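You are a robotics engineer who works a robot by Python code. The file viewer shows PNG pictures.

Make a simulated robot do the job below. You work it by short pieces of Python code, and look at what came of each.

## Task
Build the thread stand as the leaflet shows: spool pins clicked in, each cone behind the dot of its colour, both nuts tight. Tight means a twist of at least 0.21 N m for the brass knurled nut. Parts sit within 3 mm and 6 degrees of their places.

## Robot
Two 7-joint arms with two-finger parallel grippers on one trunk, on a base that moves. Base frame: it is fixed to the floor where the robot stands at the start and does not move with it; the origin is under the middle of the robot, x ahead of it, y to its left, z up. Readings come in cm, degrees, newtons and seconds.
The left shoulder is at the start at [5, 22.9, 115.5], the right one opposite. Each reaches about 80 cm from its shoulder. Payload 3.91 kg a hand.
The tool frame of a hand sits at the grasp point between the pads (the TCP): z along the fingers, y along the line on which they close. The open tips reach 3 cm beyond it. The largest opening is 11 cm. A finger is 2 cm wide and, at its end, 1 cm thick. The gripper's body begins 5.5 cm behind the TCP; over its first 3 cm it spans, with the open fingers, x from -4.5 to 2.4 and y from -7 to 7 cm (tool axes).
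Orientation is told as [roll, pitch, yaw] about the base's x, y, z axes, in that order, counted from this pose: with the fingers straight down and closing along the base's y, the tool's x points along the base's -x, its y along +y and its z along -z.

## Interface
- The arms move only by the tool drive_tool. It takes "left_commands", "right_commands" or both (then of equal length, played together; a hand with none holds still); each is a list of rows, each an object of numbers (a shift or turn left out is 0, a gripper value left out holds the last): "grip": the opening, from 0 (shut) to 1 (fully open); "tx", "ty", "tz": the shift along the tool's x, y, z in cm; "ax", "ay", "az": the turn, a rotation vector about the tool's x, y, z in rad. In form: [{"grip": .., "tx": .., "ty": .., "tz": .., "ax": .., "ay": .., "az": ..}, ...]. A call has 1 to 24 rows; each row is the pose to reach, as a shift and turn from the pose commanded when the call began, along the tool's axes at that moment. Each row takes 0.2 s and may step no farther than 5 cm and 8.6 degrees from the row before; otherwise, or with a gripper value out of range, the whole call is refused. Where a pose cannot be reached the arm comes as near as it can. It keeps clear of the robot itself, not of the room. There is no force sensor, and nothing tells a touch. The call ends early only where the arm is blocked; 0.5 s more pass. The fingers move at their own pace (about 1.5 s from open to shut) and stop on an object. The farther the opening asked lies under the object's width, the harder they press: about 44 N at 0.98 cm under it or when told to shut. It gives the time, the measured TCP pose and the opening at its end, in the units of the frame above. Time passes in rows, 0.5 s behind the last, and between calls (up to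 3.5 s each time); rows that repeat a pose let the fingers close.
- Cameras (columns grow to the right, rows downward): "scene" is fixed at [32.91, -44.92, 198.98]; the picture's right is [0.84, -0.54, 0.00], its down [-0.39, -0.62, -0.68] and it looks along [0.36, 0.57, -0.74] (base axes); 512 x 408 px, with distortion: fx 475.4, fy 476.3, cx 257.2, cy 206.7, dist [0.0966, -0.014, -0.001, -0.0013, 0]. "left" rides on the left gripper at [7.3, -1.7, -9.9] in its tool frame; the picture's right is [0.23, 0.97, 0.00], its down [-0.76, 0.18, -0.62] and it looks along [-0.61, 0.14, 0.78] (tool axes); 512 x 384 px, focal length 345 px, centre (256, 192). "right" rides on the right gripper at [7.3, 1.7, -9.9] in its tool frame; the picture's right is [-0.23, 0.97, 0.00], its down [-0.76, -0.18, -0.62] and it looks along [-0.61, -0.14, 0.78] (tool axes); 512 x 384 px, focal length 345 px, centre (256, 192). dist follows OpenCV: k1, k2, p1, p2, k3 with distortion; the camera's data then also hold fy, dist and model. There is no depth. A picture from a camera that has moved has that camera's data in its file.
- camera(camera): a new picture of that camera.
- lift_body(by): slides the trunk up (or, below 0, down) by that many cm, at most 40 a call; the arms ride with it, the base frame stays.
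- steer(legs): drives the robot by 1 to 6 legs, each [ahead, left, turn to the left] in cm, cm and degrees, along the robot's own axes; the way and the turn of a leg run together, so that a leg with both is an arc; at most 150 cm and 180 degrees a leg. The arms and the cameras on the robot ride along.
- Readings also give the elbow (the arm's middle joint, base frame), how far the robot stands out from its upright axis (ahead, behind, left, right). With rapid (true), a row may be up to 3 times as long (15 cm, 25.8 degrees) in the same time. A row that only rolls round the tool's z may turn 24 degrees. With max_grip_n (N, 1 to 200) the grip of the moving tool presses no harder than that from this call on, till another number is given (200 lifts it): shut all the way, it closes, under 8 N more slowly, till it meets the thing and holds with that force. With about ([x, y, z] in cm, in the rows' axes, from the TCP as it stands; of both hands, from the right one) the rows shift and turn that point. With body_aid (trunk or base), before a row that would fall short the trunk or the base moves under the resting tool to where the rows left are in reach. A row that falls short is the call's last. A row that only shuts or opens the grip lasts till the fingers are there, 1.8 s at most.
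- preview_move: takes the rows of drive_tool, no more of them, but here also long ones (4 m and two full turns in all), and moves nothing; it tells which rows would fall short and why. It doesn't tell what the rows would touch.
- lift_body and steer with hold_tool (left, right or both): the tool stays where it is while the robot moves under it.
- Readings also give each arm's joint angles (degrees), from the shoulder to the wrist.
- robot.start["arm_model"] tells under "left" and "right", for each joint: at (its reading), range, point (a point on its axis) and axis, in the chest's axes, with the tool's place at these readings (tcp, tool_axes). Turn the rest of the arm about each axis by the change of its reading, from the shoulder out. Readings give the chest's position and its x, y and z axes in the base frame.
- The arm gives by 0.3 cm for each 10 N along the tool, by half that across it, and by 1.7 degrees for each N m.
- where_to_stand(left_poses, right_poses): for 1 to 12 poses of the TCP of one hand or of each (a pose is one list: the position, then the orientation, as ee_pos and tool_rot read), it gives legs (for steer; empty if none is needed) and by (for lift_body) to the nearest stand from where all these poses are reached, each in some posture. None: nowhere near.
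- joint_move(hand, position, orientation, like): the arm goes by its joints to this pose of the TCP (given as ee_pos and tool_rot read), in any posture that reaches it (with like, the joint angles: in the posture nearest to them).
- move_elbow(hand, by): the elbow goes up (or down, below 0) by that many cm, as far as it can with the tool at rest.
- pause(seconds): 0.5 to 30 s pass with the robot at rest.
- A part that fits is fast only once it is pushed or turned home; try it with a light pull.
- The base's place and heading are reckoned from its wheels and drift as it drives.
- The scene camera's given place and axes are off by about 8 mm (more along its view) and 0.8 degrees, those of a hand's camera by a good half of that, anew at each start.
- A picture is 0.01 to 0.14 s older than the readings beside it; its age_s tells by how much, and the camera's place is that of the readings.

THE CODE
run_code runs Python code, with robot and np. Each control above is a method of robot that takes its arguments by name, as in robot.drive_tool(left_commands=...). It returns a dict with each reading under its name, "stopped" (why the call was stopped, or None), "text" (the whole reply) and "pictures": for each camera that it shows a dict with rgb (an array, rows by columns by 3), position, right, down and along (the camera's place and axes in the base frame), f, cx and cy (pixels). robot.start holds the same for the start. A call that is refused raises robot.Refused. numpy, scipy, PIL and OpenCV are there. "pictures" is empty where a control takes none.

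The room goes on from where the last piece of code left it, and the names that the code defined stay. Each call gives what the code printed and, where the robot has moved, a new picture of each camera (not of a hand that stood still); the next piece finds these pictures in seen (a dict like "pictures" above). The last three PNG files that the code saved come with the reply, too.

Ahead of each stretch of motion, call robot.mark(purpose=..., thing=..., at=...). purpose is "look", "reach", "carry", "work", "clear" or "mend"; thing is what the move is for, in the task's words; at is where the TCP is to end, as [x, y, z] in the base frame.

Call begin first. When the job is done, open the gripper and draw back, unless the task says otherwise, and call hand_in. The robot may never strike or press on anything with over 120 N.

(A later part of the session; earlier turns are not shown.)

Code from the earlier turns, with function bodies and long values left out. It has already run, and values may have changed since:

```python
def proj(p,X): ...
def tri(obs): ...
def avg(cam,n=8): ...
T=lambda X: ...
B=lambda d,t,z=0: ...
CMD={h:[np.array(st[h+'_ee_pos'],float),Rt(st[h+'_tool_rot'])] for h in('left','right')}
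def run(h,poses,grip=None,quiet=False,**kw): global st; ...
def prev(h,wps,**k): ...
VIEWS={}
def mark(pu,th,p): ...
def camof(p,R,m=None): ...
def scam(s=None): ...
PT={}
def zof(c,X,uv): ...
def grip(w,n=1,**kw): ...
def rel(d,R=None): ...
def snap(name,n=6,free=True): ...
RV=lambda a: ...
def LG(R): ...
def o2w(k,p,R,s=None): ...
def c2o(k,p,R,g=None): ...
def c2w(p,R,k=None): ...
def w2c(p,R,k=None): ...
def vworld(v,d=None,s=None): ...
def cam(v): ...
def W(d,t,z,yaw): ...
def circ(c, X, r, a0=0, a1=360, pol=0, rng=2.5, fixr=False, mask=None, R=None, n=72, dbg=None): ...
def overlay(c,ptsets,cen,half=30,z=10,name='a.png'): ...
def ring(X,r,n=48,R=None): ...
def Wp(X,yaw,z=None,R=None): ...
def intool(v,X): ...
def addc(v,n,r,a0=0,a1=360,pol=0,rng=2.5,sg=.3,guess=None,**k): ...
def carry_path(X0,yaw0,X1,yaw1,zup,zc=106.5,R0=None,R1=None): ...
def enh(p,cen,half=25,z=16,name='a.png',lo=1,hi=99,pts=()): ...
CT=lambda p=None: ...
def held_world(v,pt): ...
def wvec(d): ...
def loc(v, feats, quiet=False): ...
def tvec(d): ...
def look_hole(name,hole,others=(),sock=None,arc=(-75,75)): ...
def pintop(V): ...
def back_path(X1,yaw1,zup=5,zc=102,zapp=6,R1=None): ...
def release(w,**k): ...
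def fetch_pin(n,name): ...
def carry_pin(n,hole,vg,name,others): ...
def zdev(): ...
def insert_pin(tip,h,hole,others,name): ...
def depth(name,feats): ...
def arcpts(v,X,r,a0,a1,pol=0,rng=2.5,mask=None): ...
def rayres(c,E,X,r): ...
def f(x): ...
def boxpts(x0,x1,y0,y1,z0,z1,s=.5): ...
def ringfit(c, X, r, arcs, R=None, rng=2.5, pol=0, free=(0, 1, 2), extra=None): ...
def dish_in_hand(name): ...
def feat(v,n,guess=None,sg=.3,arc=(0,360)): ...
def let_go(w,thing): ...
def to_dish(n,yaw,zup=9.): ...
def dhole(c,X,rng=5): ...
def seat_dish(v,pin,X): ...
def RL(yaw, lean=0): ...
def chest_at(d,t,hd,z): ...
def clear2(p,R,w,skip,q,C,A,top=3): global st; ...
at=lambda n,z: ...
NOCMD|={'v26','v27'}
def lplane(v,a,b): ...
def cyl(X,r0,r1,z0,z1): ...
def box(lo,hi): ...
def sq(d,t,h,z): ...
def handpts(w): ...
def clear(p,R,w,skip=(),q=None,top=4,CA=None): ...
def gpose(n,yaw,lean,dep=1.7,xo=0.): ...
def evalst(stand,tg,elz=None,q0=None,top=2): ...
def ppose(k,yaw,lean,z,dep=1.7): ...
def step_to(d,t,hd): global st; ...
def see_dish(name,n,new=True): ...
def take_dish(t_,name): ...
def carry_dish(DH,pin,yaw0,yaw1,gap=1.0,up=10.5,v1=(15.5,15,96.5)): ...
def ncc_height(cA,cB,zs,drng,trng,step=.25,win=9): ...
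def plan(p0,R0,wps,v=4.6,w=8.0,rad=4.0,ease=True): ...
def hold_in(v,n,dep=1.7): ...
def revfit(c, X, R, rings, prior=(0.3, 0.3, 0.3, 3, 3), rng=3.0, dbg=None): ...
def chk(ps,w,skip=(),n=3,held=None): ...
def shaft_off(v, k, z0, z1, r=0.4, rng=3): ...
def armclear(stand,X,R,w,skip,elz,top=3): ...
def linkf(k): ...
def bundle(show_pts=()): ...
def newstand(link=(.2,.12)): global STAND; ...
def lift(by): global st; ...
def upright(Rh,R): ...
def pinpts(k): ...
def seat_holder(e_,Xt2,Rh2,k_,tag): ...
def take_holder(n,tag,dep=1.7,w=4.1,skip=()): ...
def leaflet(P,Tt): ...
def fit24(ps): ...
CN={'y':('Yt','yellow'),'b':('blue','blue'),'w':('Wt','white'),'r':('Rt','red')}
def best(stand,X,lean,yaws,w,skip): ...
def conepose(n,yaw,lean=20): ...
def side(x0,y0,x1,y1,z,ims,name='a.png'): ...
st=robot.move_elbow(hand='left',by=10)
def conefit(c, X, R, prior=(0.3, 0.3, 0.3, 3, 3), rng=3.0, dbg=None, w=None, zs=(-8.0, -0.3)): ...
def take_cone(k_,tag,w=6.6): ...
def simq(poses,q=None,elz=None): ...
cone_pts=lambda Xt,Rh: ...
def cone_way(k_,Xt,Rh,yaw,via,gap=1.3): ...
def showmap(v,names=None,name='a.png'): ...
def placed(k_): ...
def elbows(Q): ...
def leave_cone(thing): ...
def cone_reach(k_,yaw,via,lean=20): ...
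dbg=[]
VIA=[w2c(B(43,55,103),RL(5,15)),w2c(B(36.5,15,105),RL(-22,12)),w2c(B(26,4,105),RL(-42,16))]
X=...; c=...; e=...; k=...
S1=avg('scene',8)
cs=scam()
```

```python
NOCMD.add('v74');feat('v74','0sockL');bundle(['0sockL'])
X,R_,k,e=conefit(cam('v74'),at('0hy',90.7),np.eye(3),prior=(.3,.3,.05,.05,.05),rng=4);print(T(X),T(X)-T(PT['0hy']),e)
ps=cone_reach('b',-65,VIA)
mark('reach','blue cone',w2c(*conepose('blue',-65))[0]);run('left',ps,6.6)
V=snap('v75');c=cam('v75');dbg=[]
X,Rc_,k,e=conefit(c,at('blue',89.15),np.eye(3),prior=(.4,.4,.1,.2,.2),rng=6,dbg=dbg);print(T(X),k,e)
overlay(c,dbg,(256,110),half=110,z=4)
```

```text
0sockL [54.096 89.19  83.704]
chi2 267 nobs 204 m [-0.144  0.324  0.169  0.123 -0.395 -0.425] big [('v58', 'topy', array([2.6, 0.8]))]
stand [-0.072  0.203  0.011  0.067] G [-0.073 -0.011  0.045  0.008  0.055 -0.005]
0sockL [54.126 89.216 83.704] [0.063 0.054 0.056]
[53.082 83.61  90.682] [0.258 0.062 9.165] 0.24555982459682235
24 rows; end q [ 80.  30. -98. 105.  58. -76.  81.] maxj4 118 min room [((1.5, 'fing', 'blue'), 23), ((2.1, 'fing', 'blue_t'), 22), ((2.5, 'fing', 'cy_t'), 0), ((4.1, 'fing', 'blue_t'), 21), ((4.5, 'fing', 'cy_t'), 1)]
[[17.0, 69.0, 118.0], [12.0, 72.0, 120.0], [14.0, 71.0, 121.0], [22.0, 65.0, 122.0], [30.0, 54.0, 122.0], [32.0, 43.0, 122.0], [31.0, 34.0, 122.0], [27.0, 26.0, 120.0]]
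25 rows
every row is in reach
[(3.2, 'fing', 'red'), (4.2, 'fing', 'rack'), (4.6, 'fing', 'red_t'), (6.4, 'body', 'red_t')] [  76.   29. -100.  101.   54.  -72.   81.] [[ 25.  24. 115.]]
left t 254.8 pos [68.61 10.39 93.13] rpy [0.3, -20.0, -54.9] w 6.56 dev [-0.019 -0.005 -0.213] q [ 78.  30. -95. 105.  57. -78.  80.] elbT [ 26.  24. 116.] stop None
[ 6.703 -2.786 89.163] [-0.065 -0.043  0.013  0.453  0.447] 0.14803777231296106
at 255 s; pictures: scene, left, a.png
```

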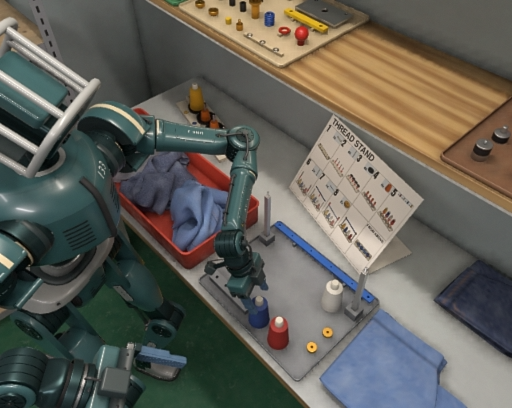

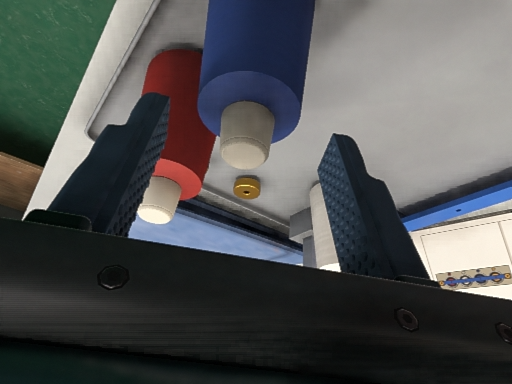

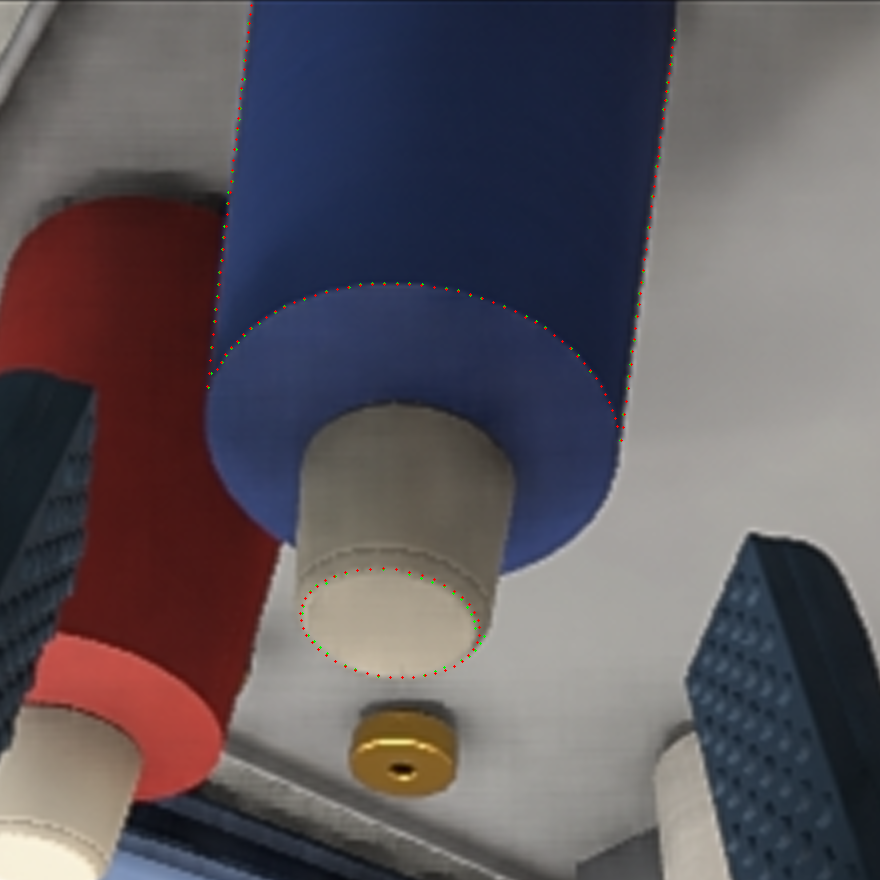

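```python
Xt,Rh=take_cone('b','v76')
p,R=vworld('v76b');Rh=R.T;held=cone_pts(Xt,Rh);p,R=c2w(*CMD['left'])
wp,tgt,Rp=cone_way('b',Xt,Rh,15,[w2c(p+B(.5,.5,6)-B(0,0),R),w2c(B(24,2,102),RL(-42,18)),w2c(B(38,12,103),RL(-22,16)),w2c(B(44,52,103),RL(3,18))])
ps=fit24(plan(*CMD['left'],wp,v=4.95));Q=chk(ps[1:],4.9,held=held,n=5);prev('left',wp+[w2c(tgt-[0,0,8.6],Rp)]);print(T(tgt),np.array(elbows(Q[::3])).tolist())
print(clear(tgt-[0,0,8.5],Rp,6.4,['floor','hb','pinb','pdb']))
```

```text
to go [ 0.093 -0.352 -3.901] [-0.002 -0.078 -0.012  0.473  0.471] 0.14824570140507107
left t 257.1 pos [68.66 10.12 89.25] rpy [0.3, -20.0, -54.9] w 4.84 dev [-0.062  0.077 -0.193] q [ 74.  29. -97. 101.  53. -74.  80.] elbT [ 25.  24. 114.] stop None
[-0.662  0.02   0.354] [-0.115  0.01   0.005 -0.376 -0.443] 0.15900836481705938
23 rows; end q [ 95. 134. -98.  67.  84. -65.  15.] maxj4 117 min room [((2.8, 'held', 'cy'), 22), ((3.2, 'held', 'pinb'), 21), ((3.5, 'held', 'red'), 0), ((4.0, 'held', 'pinw'), 20), ((4.3, 'held', 'pinw'), 19)]
28 rows
every row is in reach
[50.319 75.551 99.145] [[27.0, 25.0, 117.0], [31.0, 32.0, 120.0], [32.0, 41.0, 121.0], [31.0, 51.0, 122.0], [25.0, 63.0, 123.0], [17.0, 69.0, 123.0], [12.0, 72.0, 122.0], [13.0, 71.0, 121.0]]
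[(1.3, 'fing', 'cy'), (2.6, 'fing', 'cy_t'), (2.8, 'fing', 'pinw'), (3.2, 'fing', 'hw')]
at 257 s; pictures: scene, left, a.png
```

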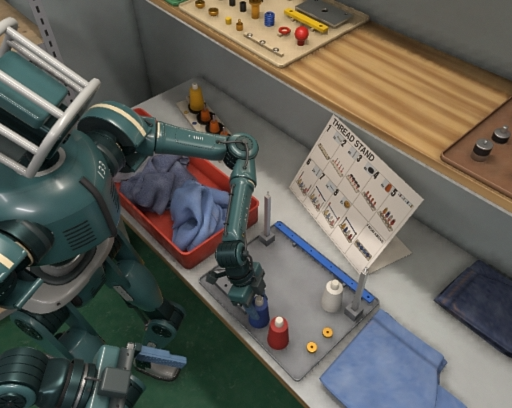

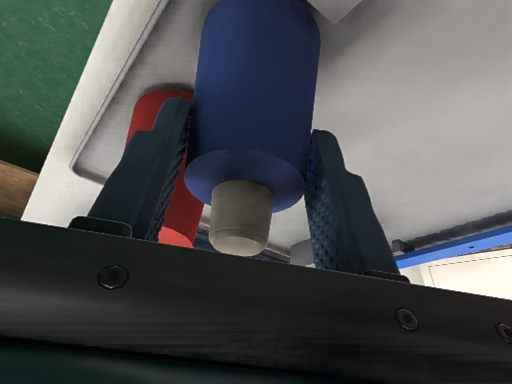

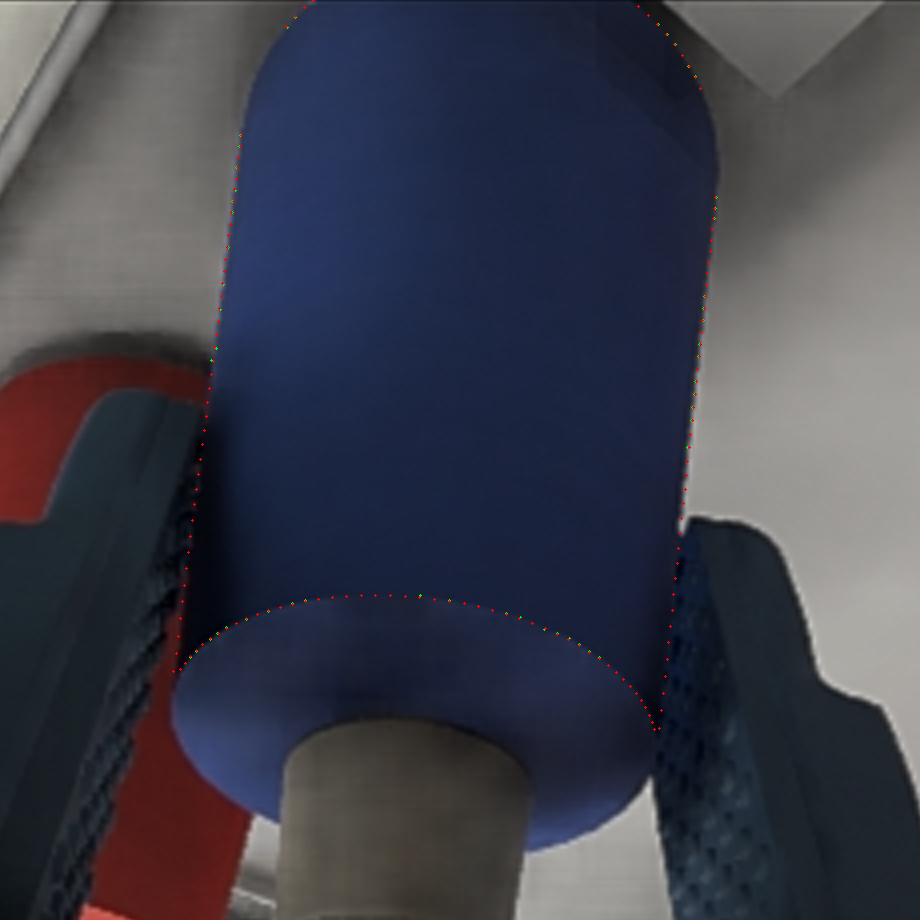

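```python
wp,tgt,Rp=cone_way('b',Xt,Rh,27,[w2c(p+B(.5,.5,6)-B(0,0),R),w2c(B(24,2,102),RL(-40,18)),w2c(B(38,12,103),RL(-20,16)),w2c(B(44,52,103),RL(10,18))])
ps=fit24(plan(*CMD['left'],wp,v=4.95));Q=chk(ps[1:],4.9,held=held,n=3);print(clear(tgt-[0,0,8.5],Rp,6.4,['floor','hb','pinb','pdb']))
mark('carry','blue cone',tgt-[0,0,8.3]);run('left',ps,0)
V=snap('v77');showmap('v77')
Xt2,Rh2,k,e=conefit(CT(V),Xt,Rh,prior=(.2,.2,.2,3,3),w=4.84);print(k,e)
p,R=vworld('v77');print('foot',T(p+R@(Xt2-8.8*Rh2[:,2])),'axis',R@Rh2[:,2])
```

```text
23 rows; end q [ 93. 133. -99.  68.  80. -66.  30.] maxj4 117 min room [((2.8, 'held', 'cy'), 22), ((3.2, 'held', 'pinb'), 21), ((3.5, 'held', 'red'), 0)]
[(1.9, 'fing', 'cy'), (3.2, 'fing', 'cy_t'), (3.5, 'fing', 'pinw'), (3.7, 'fing', 'hy')]
left t 262.5 pos [98.18 94.23 99.26] rpy [0.6, -20.3, 36.9] w 4.84 dev [-0.093  0.019  0.175] q [ 92. 133. -99.  68.  81. -65.  30.] elbT [ 15.  70. 121.] stop None
0hy [327.9  43.8]
0sockL [360.3 108.8]
0dy [391.8   8.4]
topy [330.7 113.1]
topb [261.   21.5]
[-0.018  0.013  0.045  0.265  0.319] 0.1454562846224923
foot [50.972 75.86  90.392] axis [ 0.004 -0.     1.   ]
at 263 s; pictures: scene, left, a.png
```

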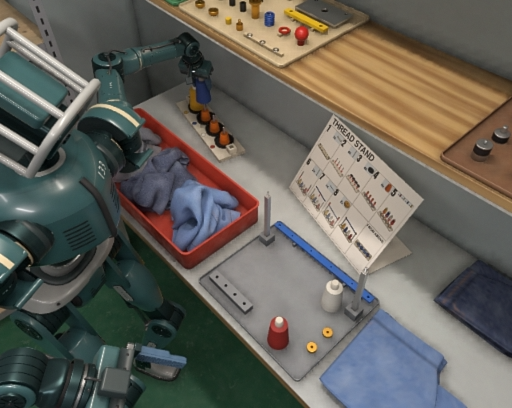

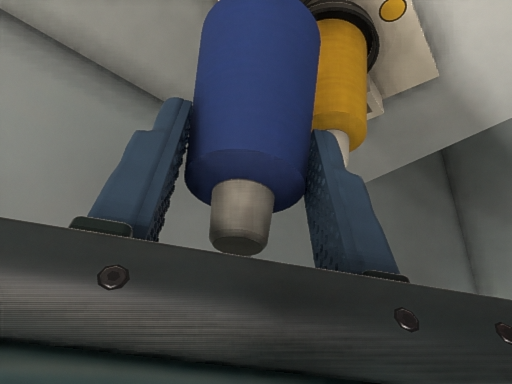

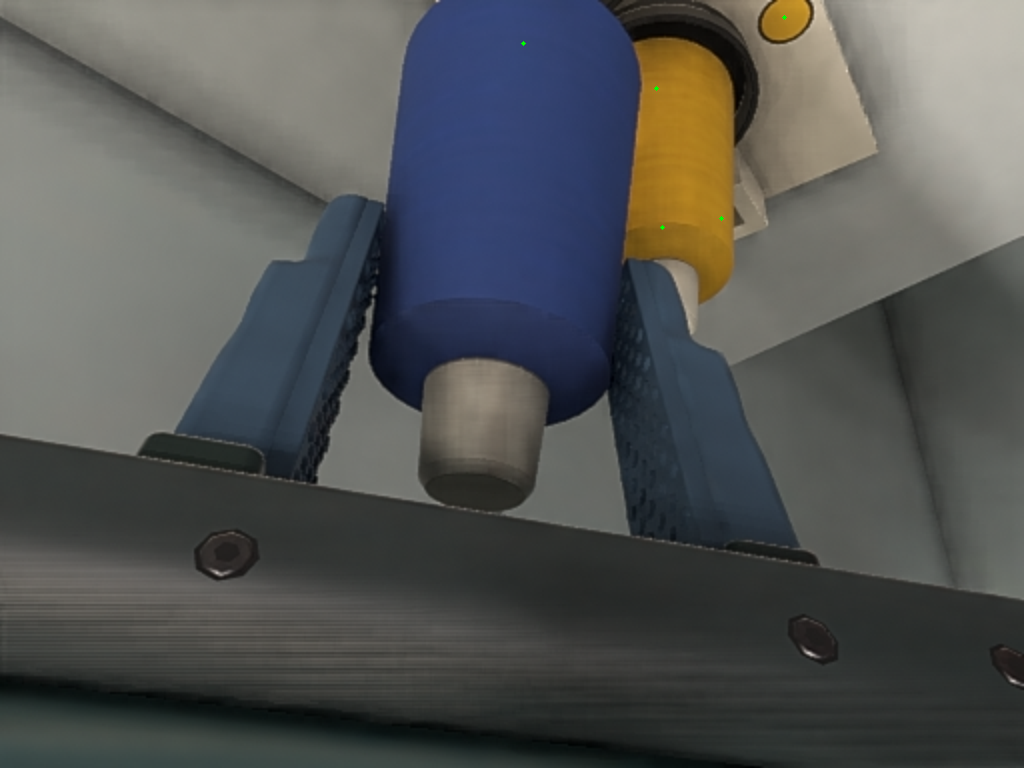

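```python
feat('v77','0dy',arc=(60,300));bundle(['0dy'])
c=cam('v77');dbg=[]
mk=lambda P:(P[:,0]>326)
for nm,z,r,a0,a1 in(('foot',82.5,2.925,-80,80),('shoulder',90.7,2.25,-130,130)):
    X_,r_,e,m=circ(c,at('0hy',z),r,a0,a1,rng=4,fixr=True,mask=lambda P:(P[:,0]>326)&~((P[:,0]<352)&(P[:,1]>128)),dbg=dbg);print(nm,T(X_)-T(at('0hy',z)),round(e,2),m)
enh(V,(350,80),half=80,z=6,pts=dbg+[proj(c,ring(at('0hy',82.8),3.73,90))])
p,R=vworld('v77');print('foot',T(p+R@(Xt2-8.8*Rh2[:,2]))-T(PT['0hb']))
```

```text
0dy T [47.955 84.799 81.521] r 0.940 res 0.06 n 65
chi2 276 nobs 205 m [-0.145  0.324  0.169  0.125 -0.393 -0.426] big [('v58', 'topy', array([2.6, 0.8]))]
stand [-0.064  0.171  0.007  0.073] G [-0.118 -0.002  0.026  0.119  0.049 -0.032]
0dy [47.947 84.668 81.521] [0.057 0.048 0.055]
foot [0.183 0.013 0.   ] 0.05 36
shoulder [0.25  0.034 0.   ] 0.1 32
foot [-0.036  0.046  8.814]
at 263 s; pictures: a.png
```

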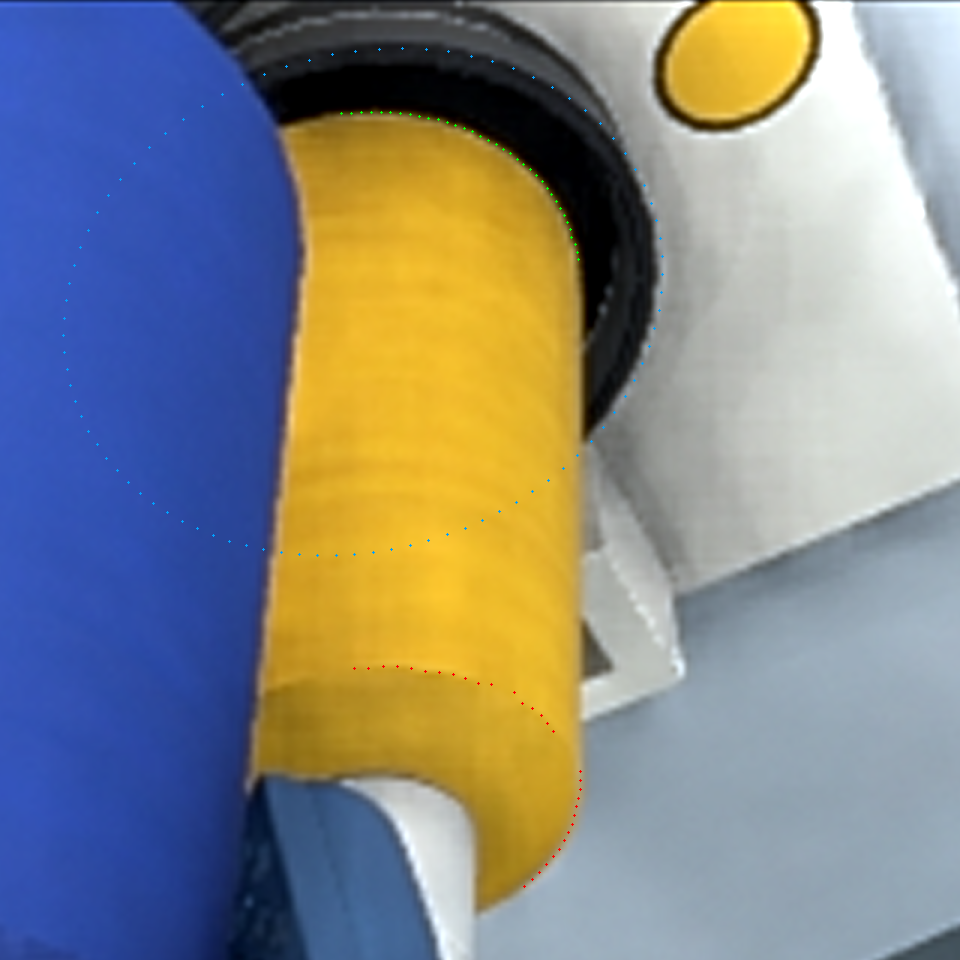

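```python
def seat_cone(k_,v,Xt2,Rh2,thing,tag,bias=(0,0)):
    p,R=vworld(v);foot=p+R@(Xt2-8.8*Rh2[:,2]);d=wvec([*((PT['0h'+k_]+B(*bias,0)-B(0,0,0))-foot)[:2],0]);dz=85.2-foot[2];z0=zdev();w=st['left_gripper_width']
    mark('carry',thing,CMD['left'][0]+d+[0,0,dz-3.3])
    run('left',[rel(d*min(1,3*f)+[0,0,dz*f]) for f in(.15,.45,.75,.92,1)],0,quiet=True)
    V=snap(tag+'a',free=False);Xt3,Rh3,k,e=conefit(CT(V),Xt2,Rh2,prior=(.2,.2,.2,3,3),w=w);p,R=vworld(tag+'a');foot=p+R@(Xt3-8.8*Rh3[:,2]);print('entry',zdev(),z0,k,e,T(foot)-T(PT['0h'+k_]))
    if zdev()-z0>.25 or np.abs(k[:3]).max()>.2 or np.abs(k[3:]).max()>2.5:print('NOT ON');return False
    d=wvec([*((PT['0h'+k_]+B(*bias,0)-B(0,0,0))-foot)[:2],0])*.7;h=foot[2]-81.8
    run('left',[rel(d-[0,0,z]) for z in(.7,1.8,h-.7,h-.25,h)],0);print('seat',zdev())
    V=snap(tag+'b',free=False);Xt3,Rh3,k,e=conefit(CT(V),Xt2,Rh2,prior=(.2,.2,.2,3,3),w=w);p,R=vworld(tag+'b');print(k,'foot',T(p+R@(Xt3-8.8*Rh3[:,2]))-T(PT['0h'+k_]),'axis',R@Rh3[:,2]);placed(k_);return True
seat_cone('b','v77',Xt2,Rh2,'blue cone','v78');showmap('v78b')
```

```text
entry -0.03720017725363789 0.04104831839022438 [ 0.007 -0.006 -0.015  0.046 -0.07 ] 0.18759545400887834 [0.085 0.042 3.635]
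left t 265.2 pos [98.2  94.18 90.8 ] rpy [0.3, -20.3, 37.0] w 4.84 dev [-0.063  0.047  0.199] q [ 101.  131. -114.   63.   79.  -56.   30.] elbT [ 16.  69. 117.] stop None
seat 0.06556513388287044
[ 0.    -0.006 -0.013  0.198  0.046] foot [-0.099 -0.075  0.436] axis [0.004 0.004 1.   ]
0hb [262.   35.6]
0hy [333.6 125.9]
0sockL [370.7 193.4]
0dy [412.   94.5]
topy [337.6 227.2]
topb [249.  149.9]
at 265 s; pictures: scene, left, a.png
```

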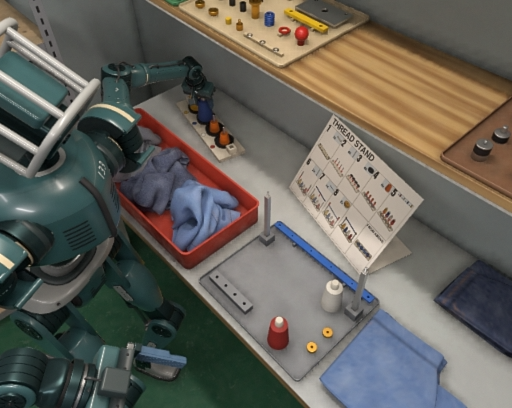

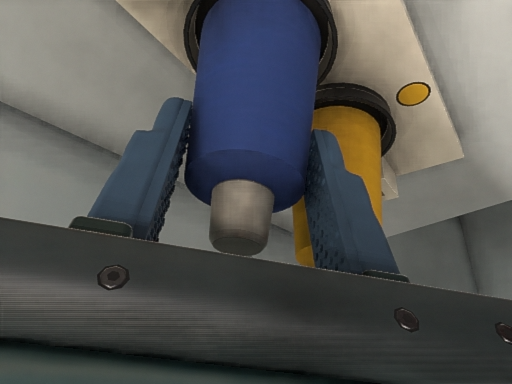

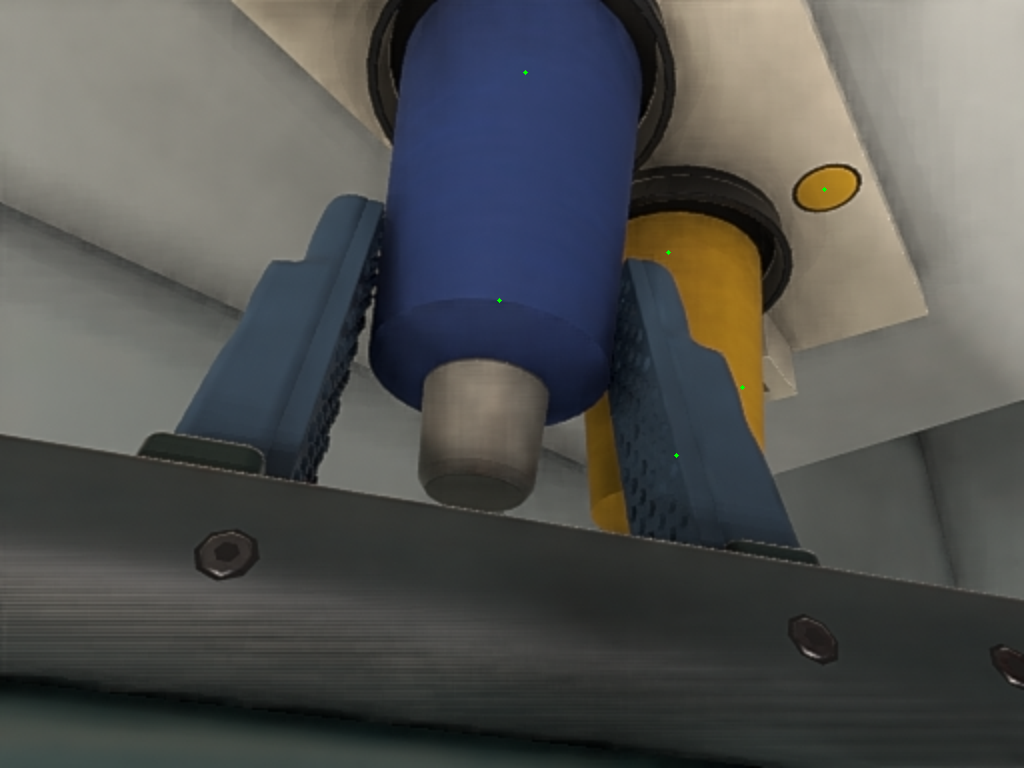

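```python
feat('v78b','0dy');bundle(['0dy'])
c=cam('v78b');dbg=[]
X_,r_,e,m=circ(c,at('0hy',82.55),2.925,-80,80,rng=4,fixr=True,mask=lambda P:(P[:,0]>320),dbg=dbg);print('yellow foot',T(X_)-T(at('0hy',82.55)),round(e,2),m)
obs=[];
for v in('v77','v78b'):
    c=cam(v);X_,r_,e,m=circ(c,at('0hy',82.55),2.925,-80,80,rng=4,fixr=True,mask=lambda P:(P[:,0]>326));obs.append((c,proj(c,X_)))
print('yellow foot tri',T(tri(obs)[0])-T(PT['0hy']))
p,R=vworld('v78b');print('blue foot',T(p+R@(Xt2-8.8*Rh2[:,2]))-T(PT['0hb']))
leave_cone('blue cone')
V=snap('v79',free=False);c=cam('v79');dbg=[];X,R_,k,e=conefit(c,at('0hb',90.75),np.eye(3),prior=(.3,.3,.03,.05,.05),dbg=dbg,rng=4);print(T(X)-T(PT['0hb']),k,e);showmap('v79')
```

```text
0dy T [47.906 84.722 81.521] r 0.937 res 0.07 n 72
chi2 277 nobs 206 m [-0.146  0.324  0.17   0.124 -0.391 -0.426] big [('v58', 'topy', array([2.6, 0.8]))]
stand [-0.042  0.163  0.004  0.078] G [-0.123  0.003  0.025  0.121  0.054 -0.028]
0dy [47.947 84.668 81.521] [0.057 0.048 0.055]
yellow foot [ 0.156 -0.021  0.   ] 0.11 42
yellow foot tri [ 0.176 -0.     1.009]
blue foot [-0.021 -0.099  0.41 ]
left t 266.9 pos [97.53 93.69 97.91] rpy [0.2, -20.3, 37.0] w 6.44 dev [-0.052  0.071  0.16 ] q [  92.  134. -101.   71.   81.  -63.   32.] elbT [ 14.  71. 121.] stop None
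[0.048 0.02  9.2  ] [ 0.044  0.029 -0.032  0.009  0.047] 0.24682432605350768
0hy [326.3  65.1]
0sockL [358.8 128.5]
0dy [390.3  32.2]
topy [328.2 138.1]
topb [257.6  53.2]
at 267 s; pictures: scene, left, a.png
```

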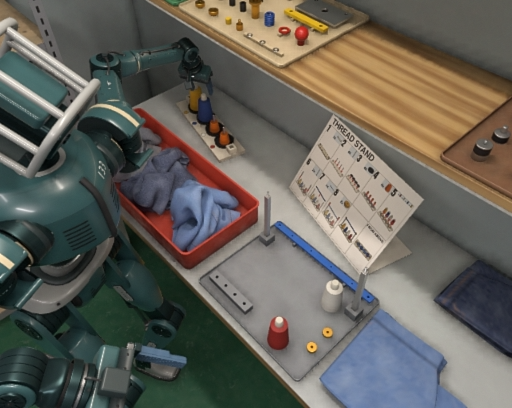

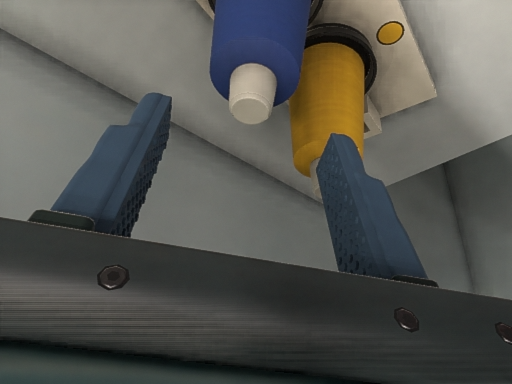

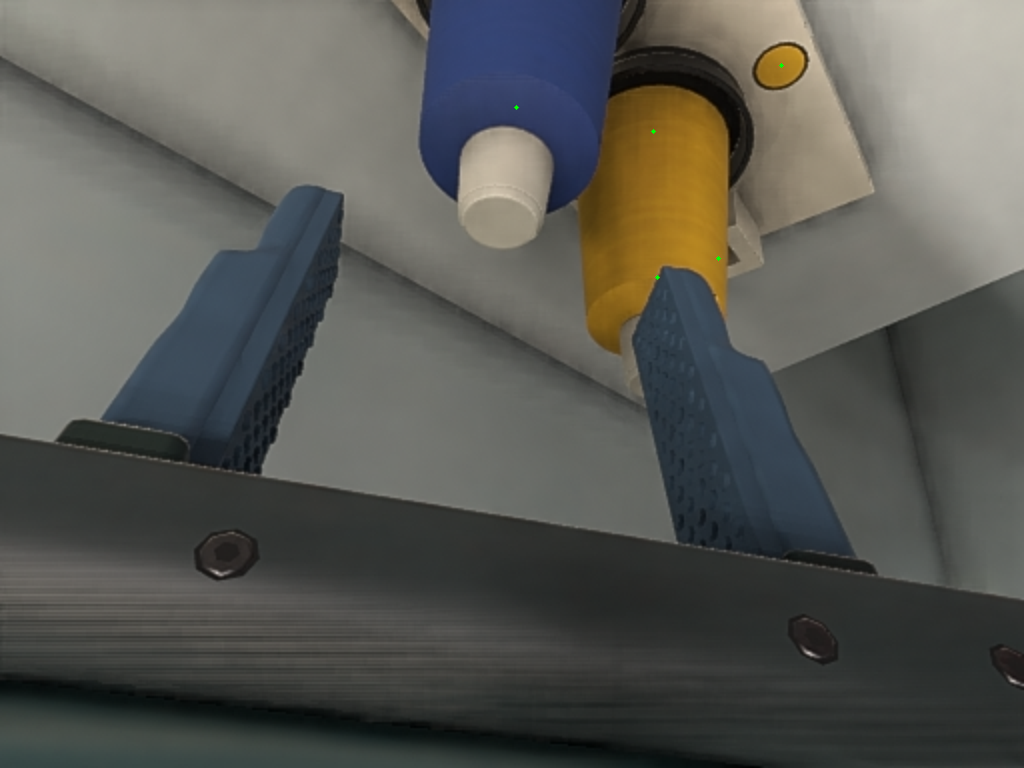

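```python
feat('v79','0dy');bundle()
V=VIEWS['v79'];p,R=vworld('v79');dbg=[]
Xq,Rq,k,e=conefit(CT(V),R.T@(at('0hy',90.7)+B(.2,0,0)-B(0,0)-p),R.T,prior=(.3,.3,.3,2,2),dbg=dbg,w=6.44,zs=(-5.5,-.3));print(k,e)
for z in(-8.8,0):print(T(p+R@(Xq+z*Rq[:,2]))-T(PT['0hy']))
overlay(CT(V),dbg,(330,110),half=90,z=5)
ps=cone_reach('w',-25,[w2c(B(44,55,103),RL(10,15)),w2c(B(38,15,104),RL(-10,14))])
```

```text
0dy T [48.008 84.749 81.521] r 0.939 res 0.09 n 72
chi2 278 nobs 207 m [-0.146  0.324  0.169  0.124 -0.39  -0.427] big [('v58', 'topy', array([2.6, 0.8]))]
stand [-0.047  0.144  0.005  0.083] G [-0.12   0.009  0.026  0.127  0.052 -0.031]
[-0.038  0.05   0.061 -0.204  0.24 ] 0.07466155795602622
[0.187 0.046 0.338]
[0.228 0.07  9.138]
22 rows; end q [ 79.  19. -90.  54.  64. -76.  79.] maxj4 116 min room [((1.5, 'fing', 'white'), 21), ((1.7, 'fing', 'white_t'), 19), ((1.8, 'fing', 'white'), 20), ((2.9, 'fing', 'cb_t'), 0), ((3.7, 'fing', 'white_t'), 18)]
[[14.0, 71.0, 121.0], [14.0, 71.0, 123.0], [19.0, 68.0, 123.0], [28.0, 59.0, 122.0], [32.0, 46.0, 121.0], [31.0, 34.0, 120.0], [25.0, 22.0, 119.0], [21.0, 20.0, 116.0]]
22 rows
every row is in reach
[(2.5, 'fing', 'postR'), (3.0, 'body', 'postR'), (3.6, 'fing', 'blockR'), (5.2, 'cam', 'red_t')] [ 75.  17. -91.  48.  63. -71.  77.] [[ 20.  19. 114.]]
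at 267 s; pictures: scene, a.png
```

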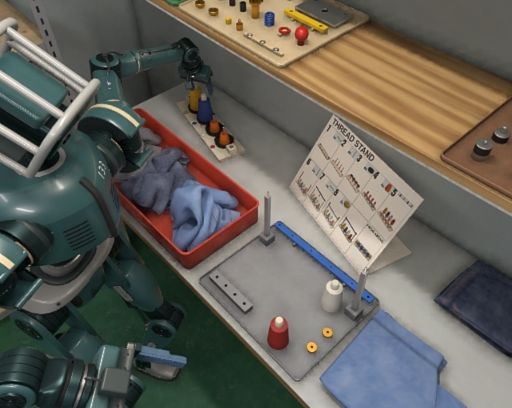

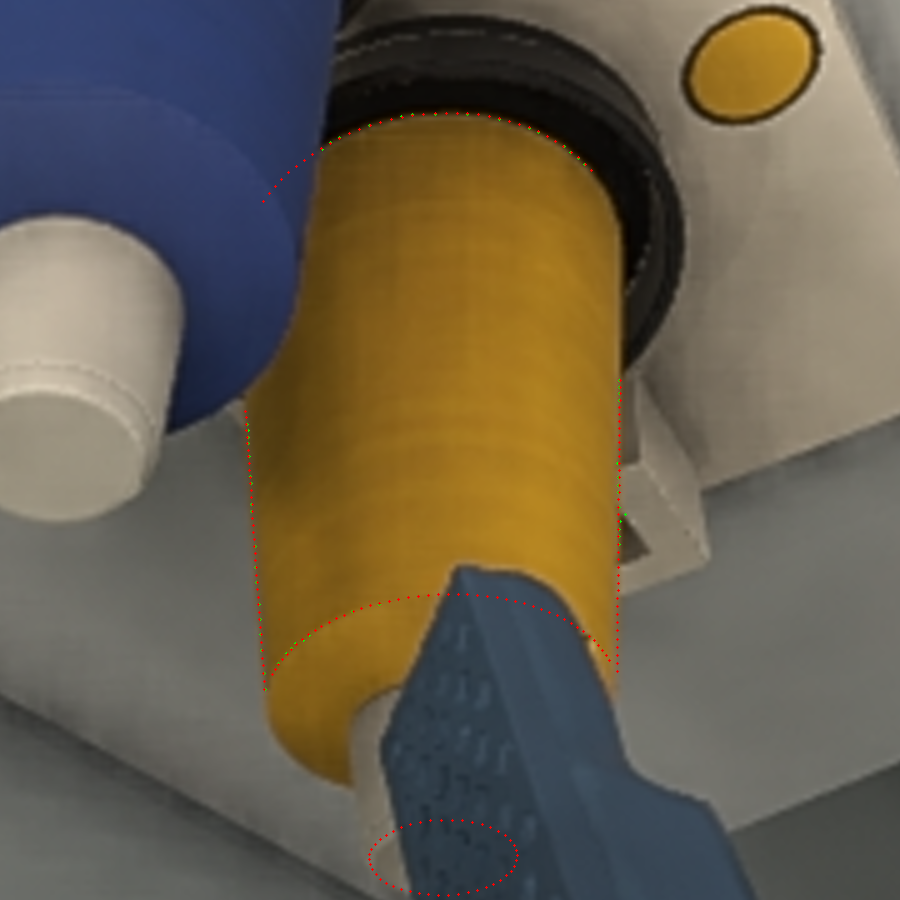

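```python
ps=cone_reach('w',-35,[w2c(B(44,55,103),RL(10,15)),w2c(B(38,15,104),RL(-15,14))])
mark('reach','white cone',w2c(*conepose('Wt',-35))[0]);run('left',ps,6.6)
V=snap('v80');c=cam('v80');dbg=[]
X,Rc_,k,e=conefit(c,at('Wt',89.15),np.eye(3),prior=(.4,.4,.1,.2,.2),rng=6,dbg=dbg);print(T(X),k,e)
overlay(c,dbg,(256,110),half=110,z=4)
```

```text
22 rows; end q [ 79.  22. -90.  58.  64. -74.  70.] maxj4 116 min room [((1.5, 'fing', 'white'), 21), ((1.8, 'fing', 'white_t'), 19), ((1.9, 'fing', 'white'), 20), ((2.9, 'fing', 'cb_t'), 0), ((3.8, 'fing', 'white_t'), 18)]
[[14.0, 71.0, 121.0], [14.0, 71.0, 123.0], [19.0, 68.0, 123.0], [28.0, 59.0, 122.0], [32.0, 47.0, 121.0], [31.0, 35.0, 120.0], [25.0, 23.0, 119.0], [23.0, 21.0, 116.0]]
22 rows
every row is in reach
[(3.1, 'body', 'postR'), (3.2, 'fing', 'postR'), (3.8, 'fing', 'blockR'), (5.4, 'fing', 'bar')] [ 75.  20. -91.  52.  63. -69.  69.] [[ 21.  20. 114.]]
left t 272.2 pos [88.02  3.03 93.41] rpy [0.0, -20.2, -24.6] w 6.66 dev [-0.09  -0.083 -0.056] q [ 77.  22. -88.  57.  62. -74.  70.] elbT [ 22.  21. 116.] stop None
[ 25.027 -13.098  89.137] [ 0.003 -0.053 -0.013  0.201  0.611] 0.14784585222552474
at 272 s; pictures: scene, left, a.png
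```

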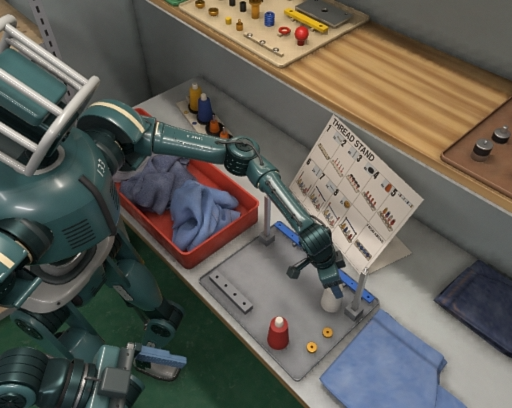

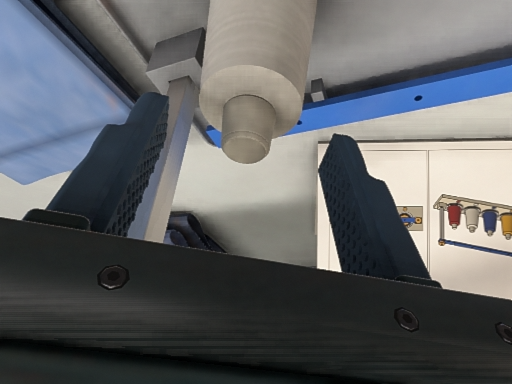

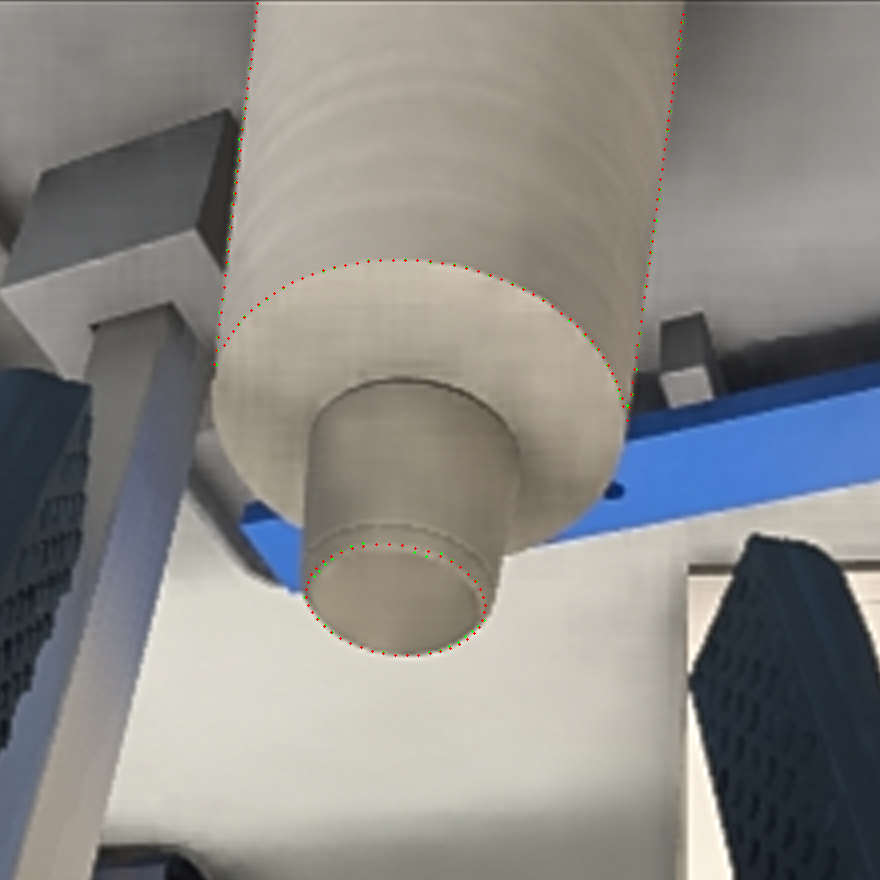

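```python
Xt,Rh=take_cone('w','v81')
p,R=vworld('v81b');Rh=R.T;held=cone_pts(Xt,Rh);p,R=c2w(*CMD['left'])
wp,tgt,Rp=cone_way('w',Xt,Rh,27,[w2c(p+B(-.3,.6,6)-B(0,0),R),w2c(B(30,-3,102),RL(-25,18)),w2c(B(38.5,12,103),RL(-12,16)),w2c(B(43,45,103),RL(12,18))])
ps=fit24(plan(*CMD['left'],wp,v=4.8));Q=chk(ps,4.9,held=held,n=5);prev('left',wp+[w2c(tgt-[0,0,8.6],Rp)]);print(T(tgt),np.array(elbows(Q[::3])).tolist())
print(clear(tgt-[0,0,8.5],Rp,6.4,['floor','hw','pinw','pdw']))
```

```text
to go [ 0.16  -0.196 -4.108] [-0.019 -0.047  0.02   0.198  0.598] 0.1528952030875307
left t 274.9 pos [88.28  2.89 89.13] rpy [0.0, -20.2, -24.6] w 4.89 dev [ 0.01  -0.026 -0.228] q [ 75.  20. -90.  52.  63. -68.  69.] elbT [ 21.  20. 114.] stop None
[-0.378 -0.054  0.138] [ 0.172 -0.056 -0.213 -0.744 -2.877] 0.2827448306878505
22 rows; end q [  89.  134. -100.   85.   77.  -65.   47.] maxj4 116 min room [((1.9, 'held', 'blockR'), 0), ((2.7, 'held', 'cb'), 21), ((2.7, 'held', 'pinw'), 20), ((3.2, 'held', 'pinw'), 19), ((4.0, 'held', 'pinr'), 18)]
25 rows
every row is in reach
[48.859 67.829 99.046] [[22.0, 20.0, 115.0], [29.0, 28.0, 120.0], [32.0, 39.0, 121.0], [31.0, 51.0, 122.0], [25.0, 63.0, 123.0], [17.0, 69.0, 124.0], [13.0, 71.0, 124.0], [14.0, 71.0, 122.0]]
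[(1.5, 'fing', 'cb'), (2.8, 'fing', 'cb_t'), (3.3, 'fing', 'hb'), (3.6, 'fing', 'pinb')]
at 275 s; pictures: scene, left, a.png
```

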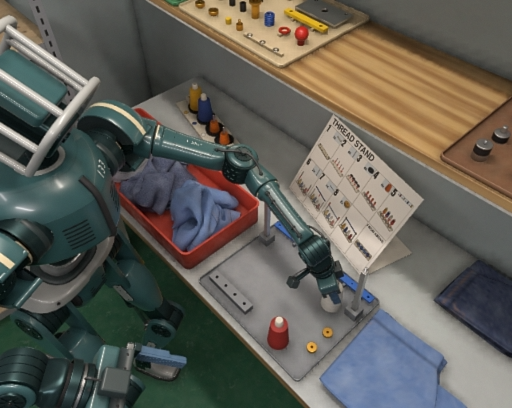

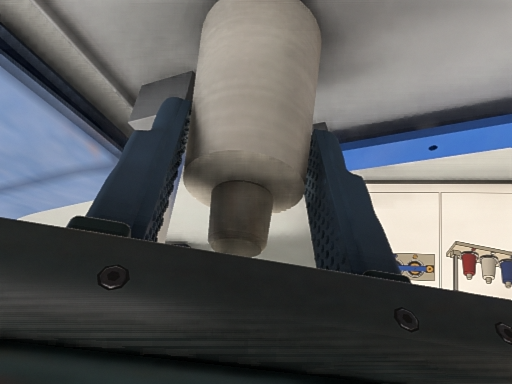

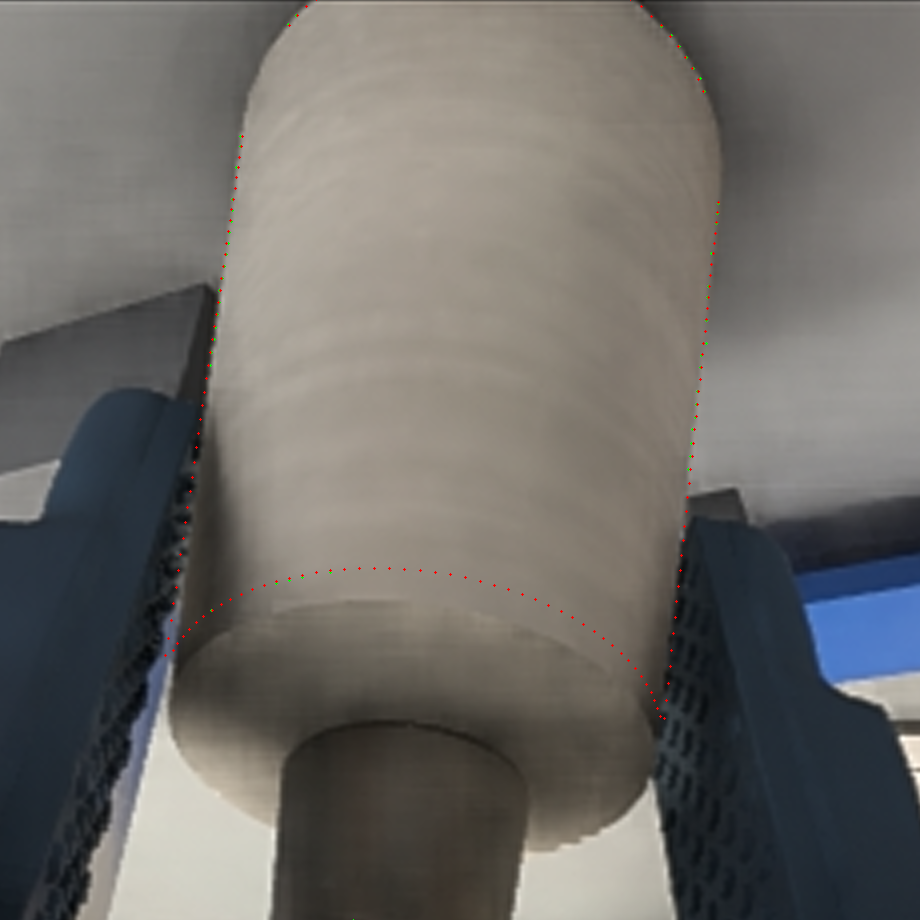

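```python
V=VIEWS['v81b'];dbg=[]
Xt,Rh_,k,e=conefit(CT(V),np.array([-.68,.02,.36]),Rh,prior=(.1,.1,.1,.2,.2),dbg=dbg,w=4.89,rng=2.5);print(Xt,k,e)
overlay(CT(V),dbg,(256,135),half=135,z=3)
held=cone_pts(Xt,Rh)
wp,tgt,Rp=cone_way('w',Xt,Rh,27,[w2c(p+B(-.3,.6,6)-B(0,0),R),w2c(B(30,-3,102),RL(-25,18)),w2c(B(38.5,12,103),RL(-12,16)),w2c(B(43,45,103),RL(12,18))])
ps=fit24(plan(*CMD['left'],wp,v=4.8));Q=chk(ps,4.9,held=held,n=3)
assert np.abs(k[:3]).max()<.15
mark('carry','white cone',tgt-[0,0,8.3]);run('left',ps,0)
V=snap('v82');showmap('v82',name='b.png');dbg=[]
Xt2,Rh2,k,e=conefit(CT(V),Xt,Rh,prior=(.1,.1,.1,1,1),w=4.89,dbg=dbg,rng=2.5);print(k,e);overlay(CT(V),dbg,(256,135),half=135,z=3,name='c.png')
p,R=vworld('v82');print('foot',T(p+R@(Xt2-8.8*Rh2[:,2]))-T(PT['0hw']),'axis',R@Rh2[:,2])
```

```text
[-0.633 -0.015  0.202] [ 0.047 -0.035 -0.158  0.029 -0.108] 0.19615976960272744
22 rows; end q [  89.  134. -100.   86.   77.  -65.   48.] maxj4 116 min room [((1.7, 'held', 'blockR'), 0), ((2.7, 'held', 'cb'), 21), ((2.7, 'held', 'pinw'), 20)]
Traceback (most recent call last):
  File "code162", line 7, in <module>
    assert np.abs(k[:3]).max()<.15
           ^^^^^^^^^^^^^^^^^^^^^^^
AssertionError
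at 275 s; pictures: a.png
```

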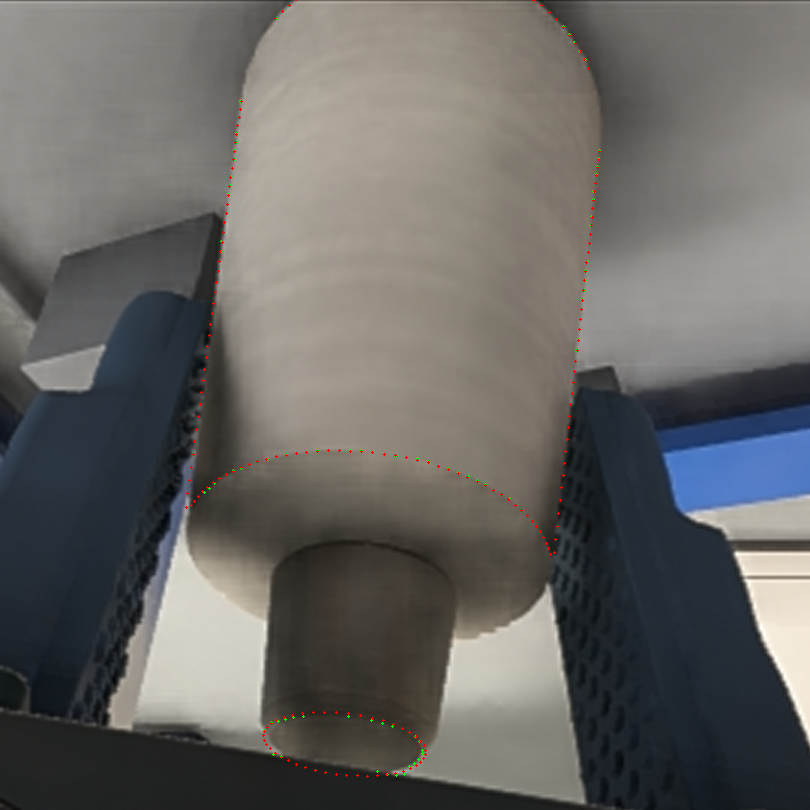

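```python
mark('carry','white cone',tgt-[0,0,8.3]);run('left',ps,0)
V=snap('v82');showmap('v82',name='b.png');dbg=[]
Xt2,Rh2,k,e=conefit(CT(V),Xt,Rh,prior=(.1,.1,.1,1,1),w=4.89,dbg=dbg,rng=2.5);print(k,e);overlay(CT(V),dbg,(256,135),half=135,z=3,name='c.png')
p,R=vworld('v82');print('foot',T(p+R@(Xt2-8.8*Rh2[:,2]))-T(PT['0hw']),'axis',R@Rh2[:,2])
```

```text
left t 279.8 pos [97.99 86.25 99.06] rpy [0.2, -20.3, 37.1] w 4.89 dev [ 0.039 -0.074  0.171] q [ 88. 134. -99.  86.  77. -66.  48.] elbT [ 14.  71. 122.] stop None
0db [396.9  10.4]
0hb [331.7  45.5]
0hy [371.1 108.3]
0sockL [395.3 159.2]
0dy [428.3  85.3]
topy [378.8 174. ]
topb [335.4 115.5]
topw [265.5  23.3]
[-0.033  0.019  0.095  0.153  0.449] 0.23597645552699792
foot [ 0.082 -0.048  8.724] axis [0.008 0.002 1.   ]
at 280 s; pictures: scene, left, b.png, c.png
```

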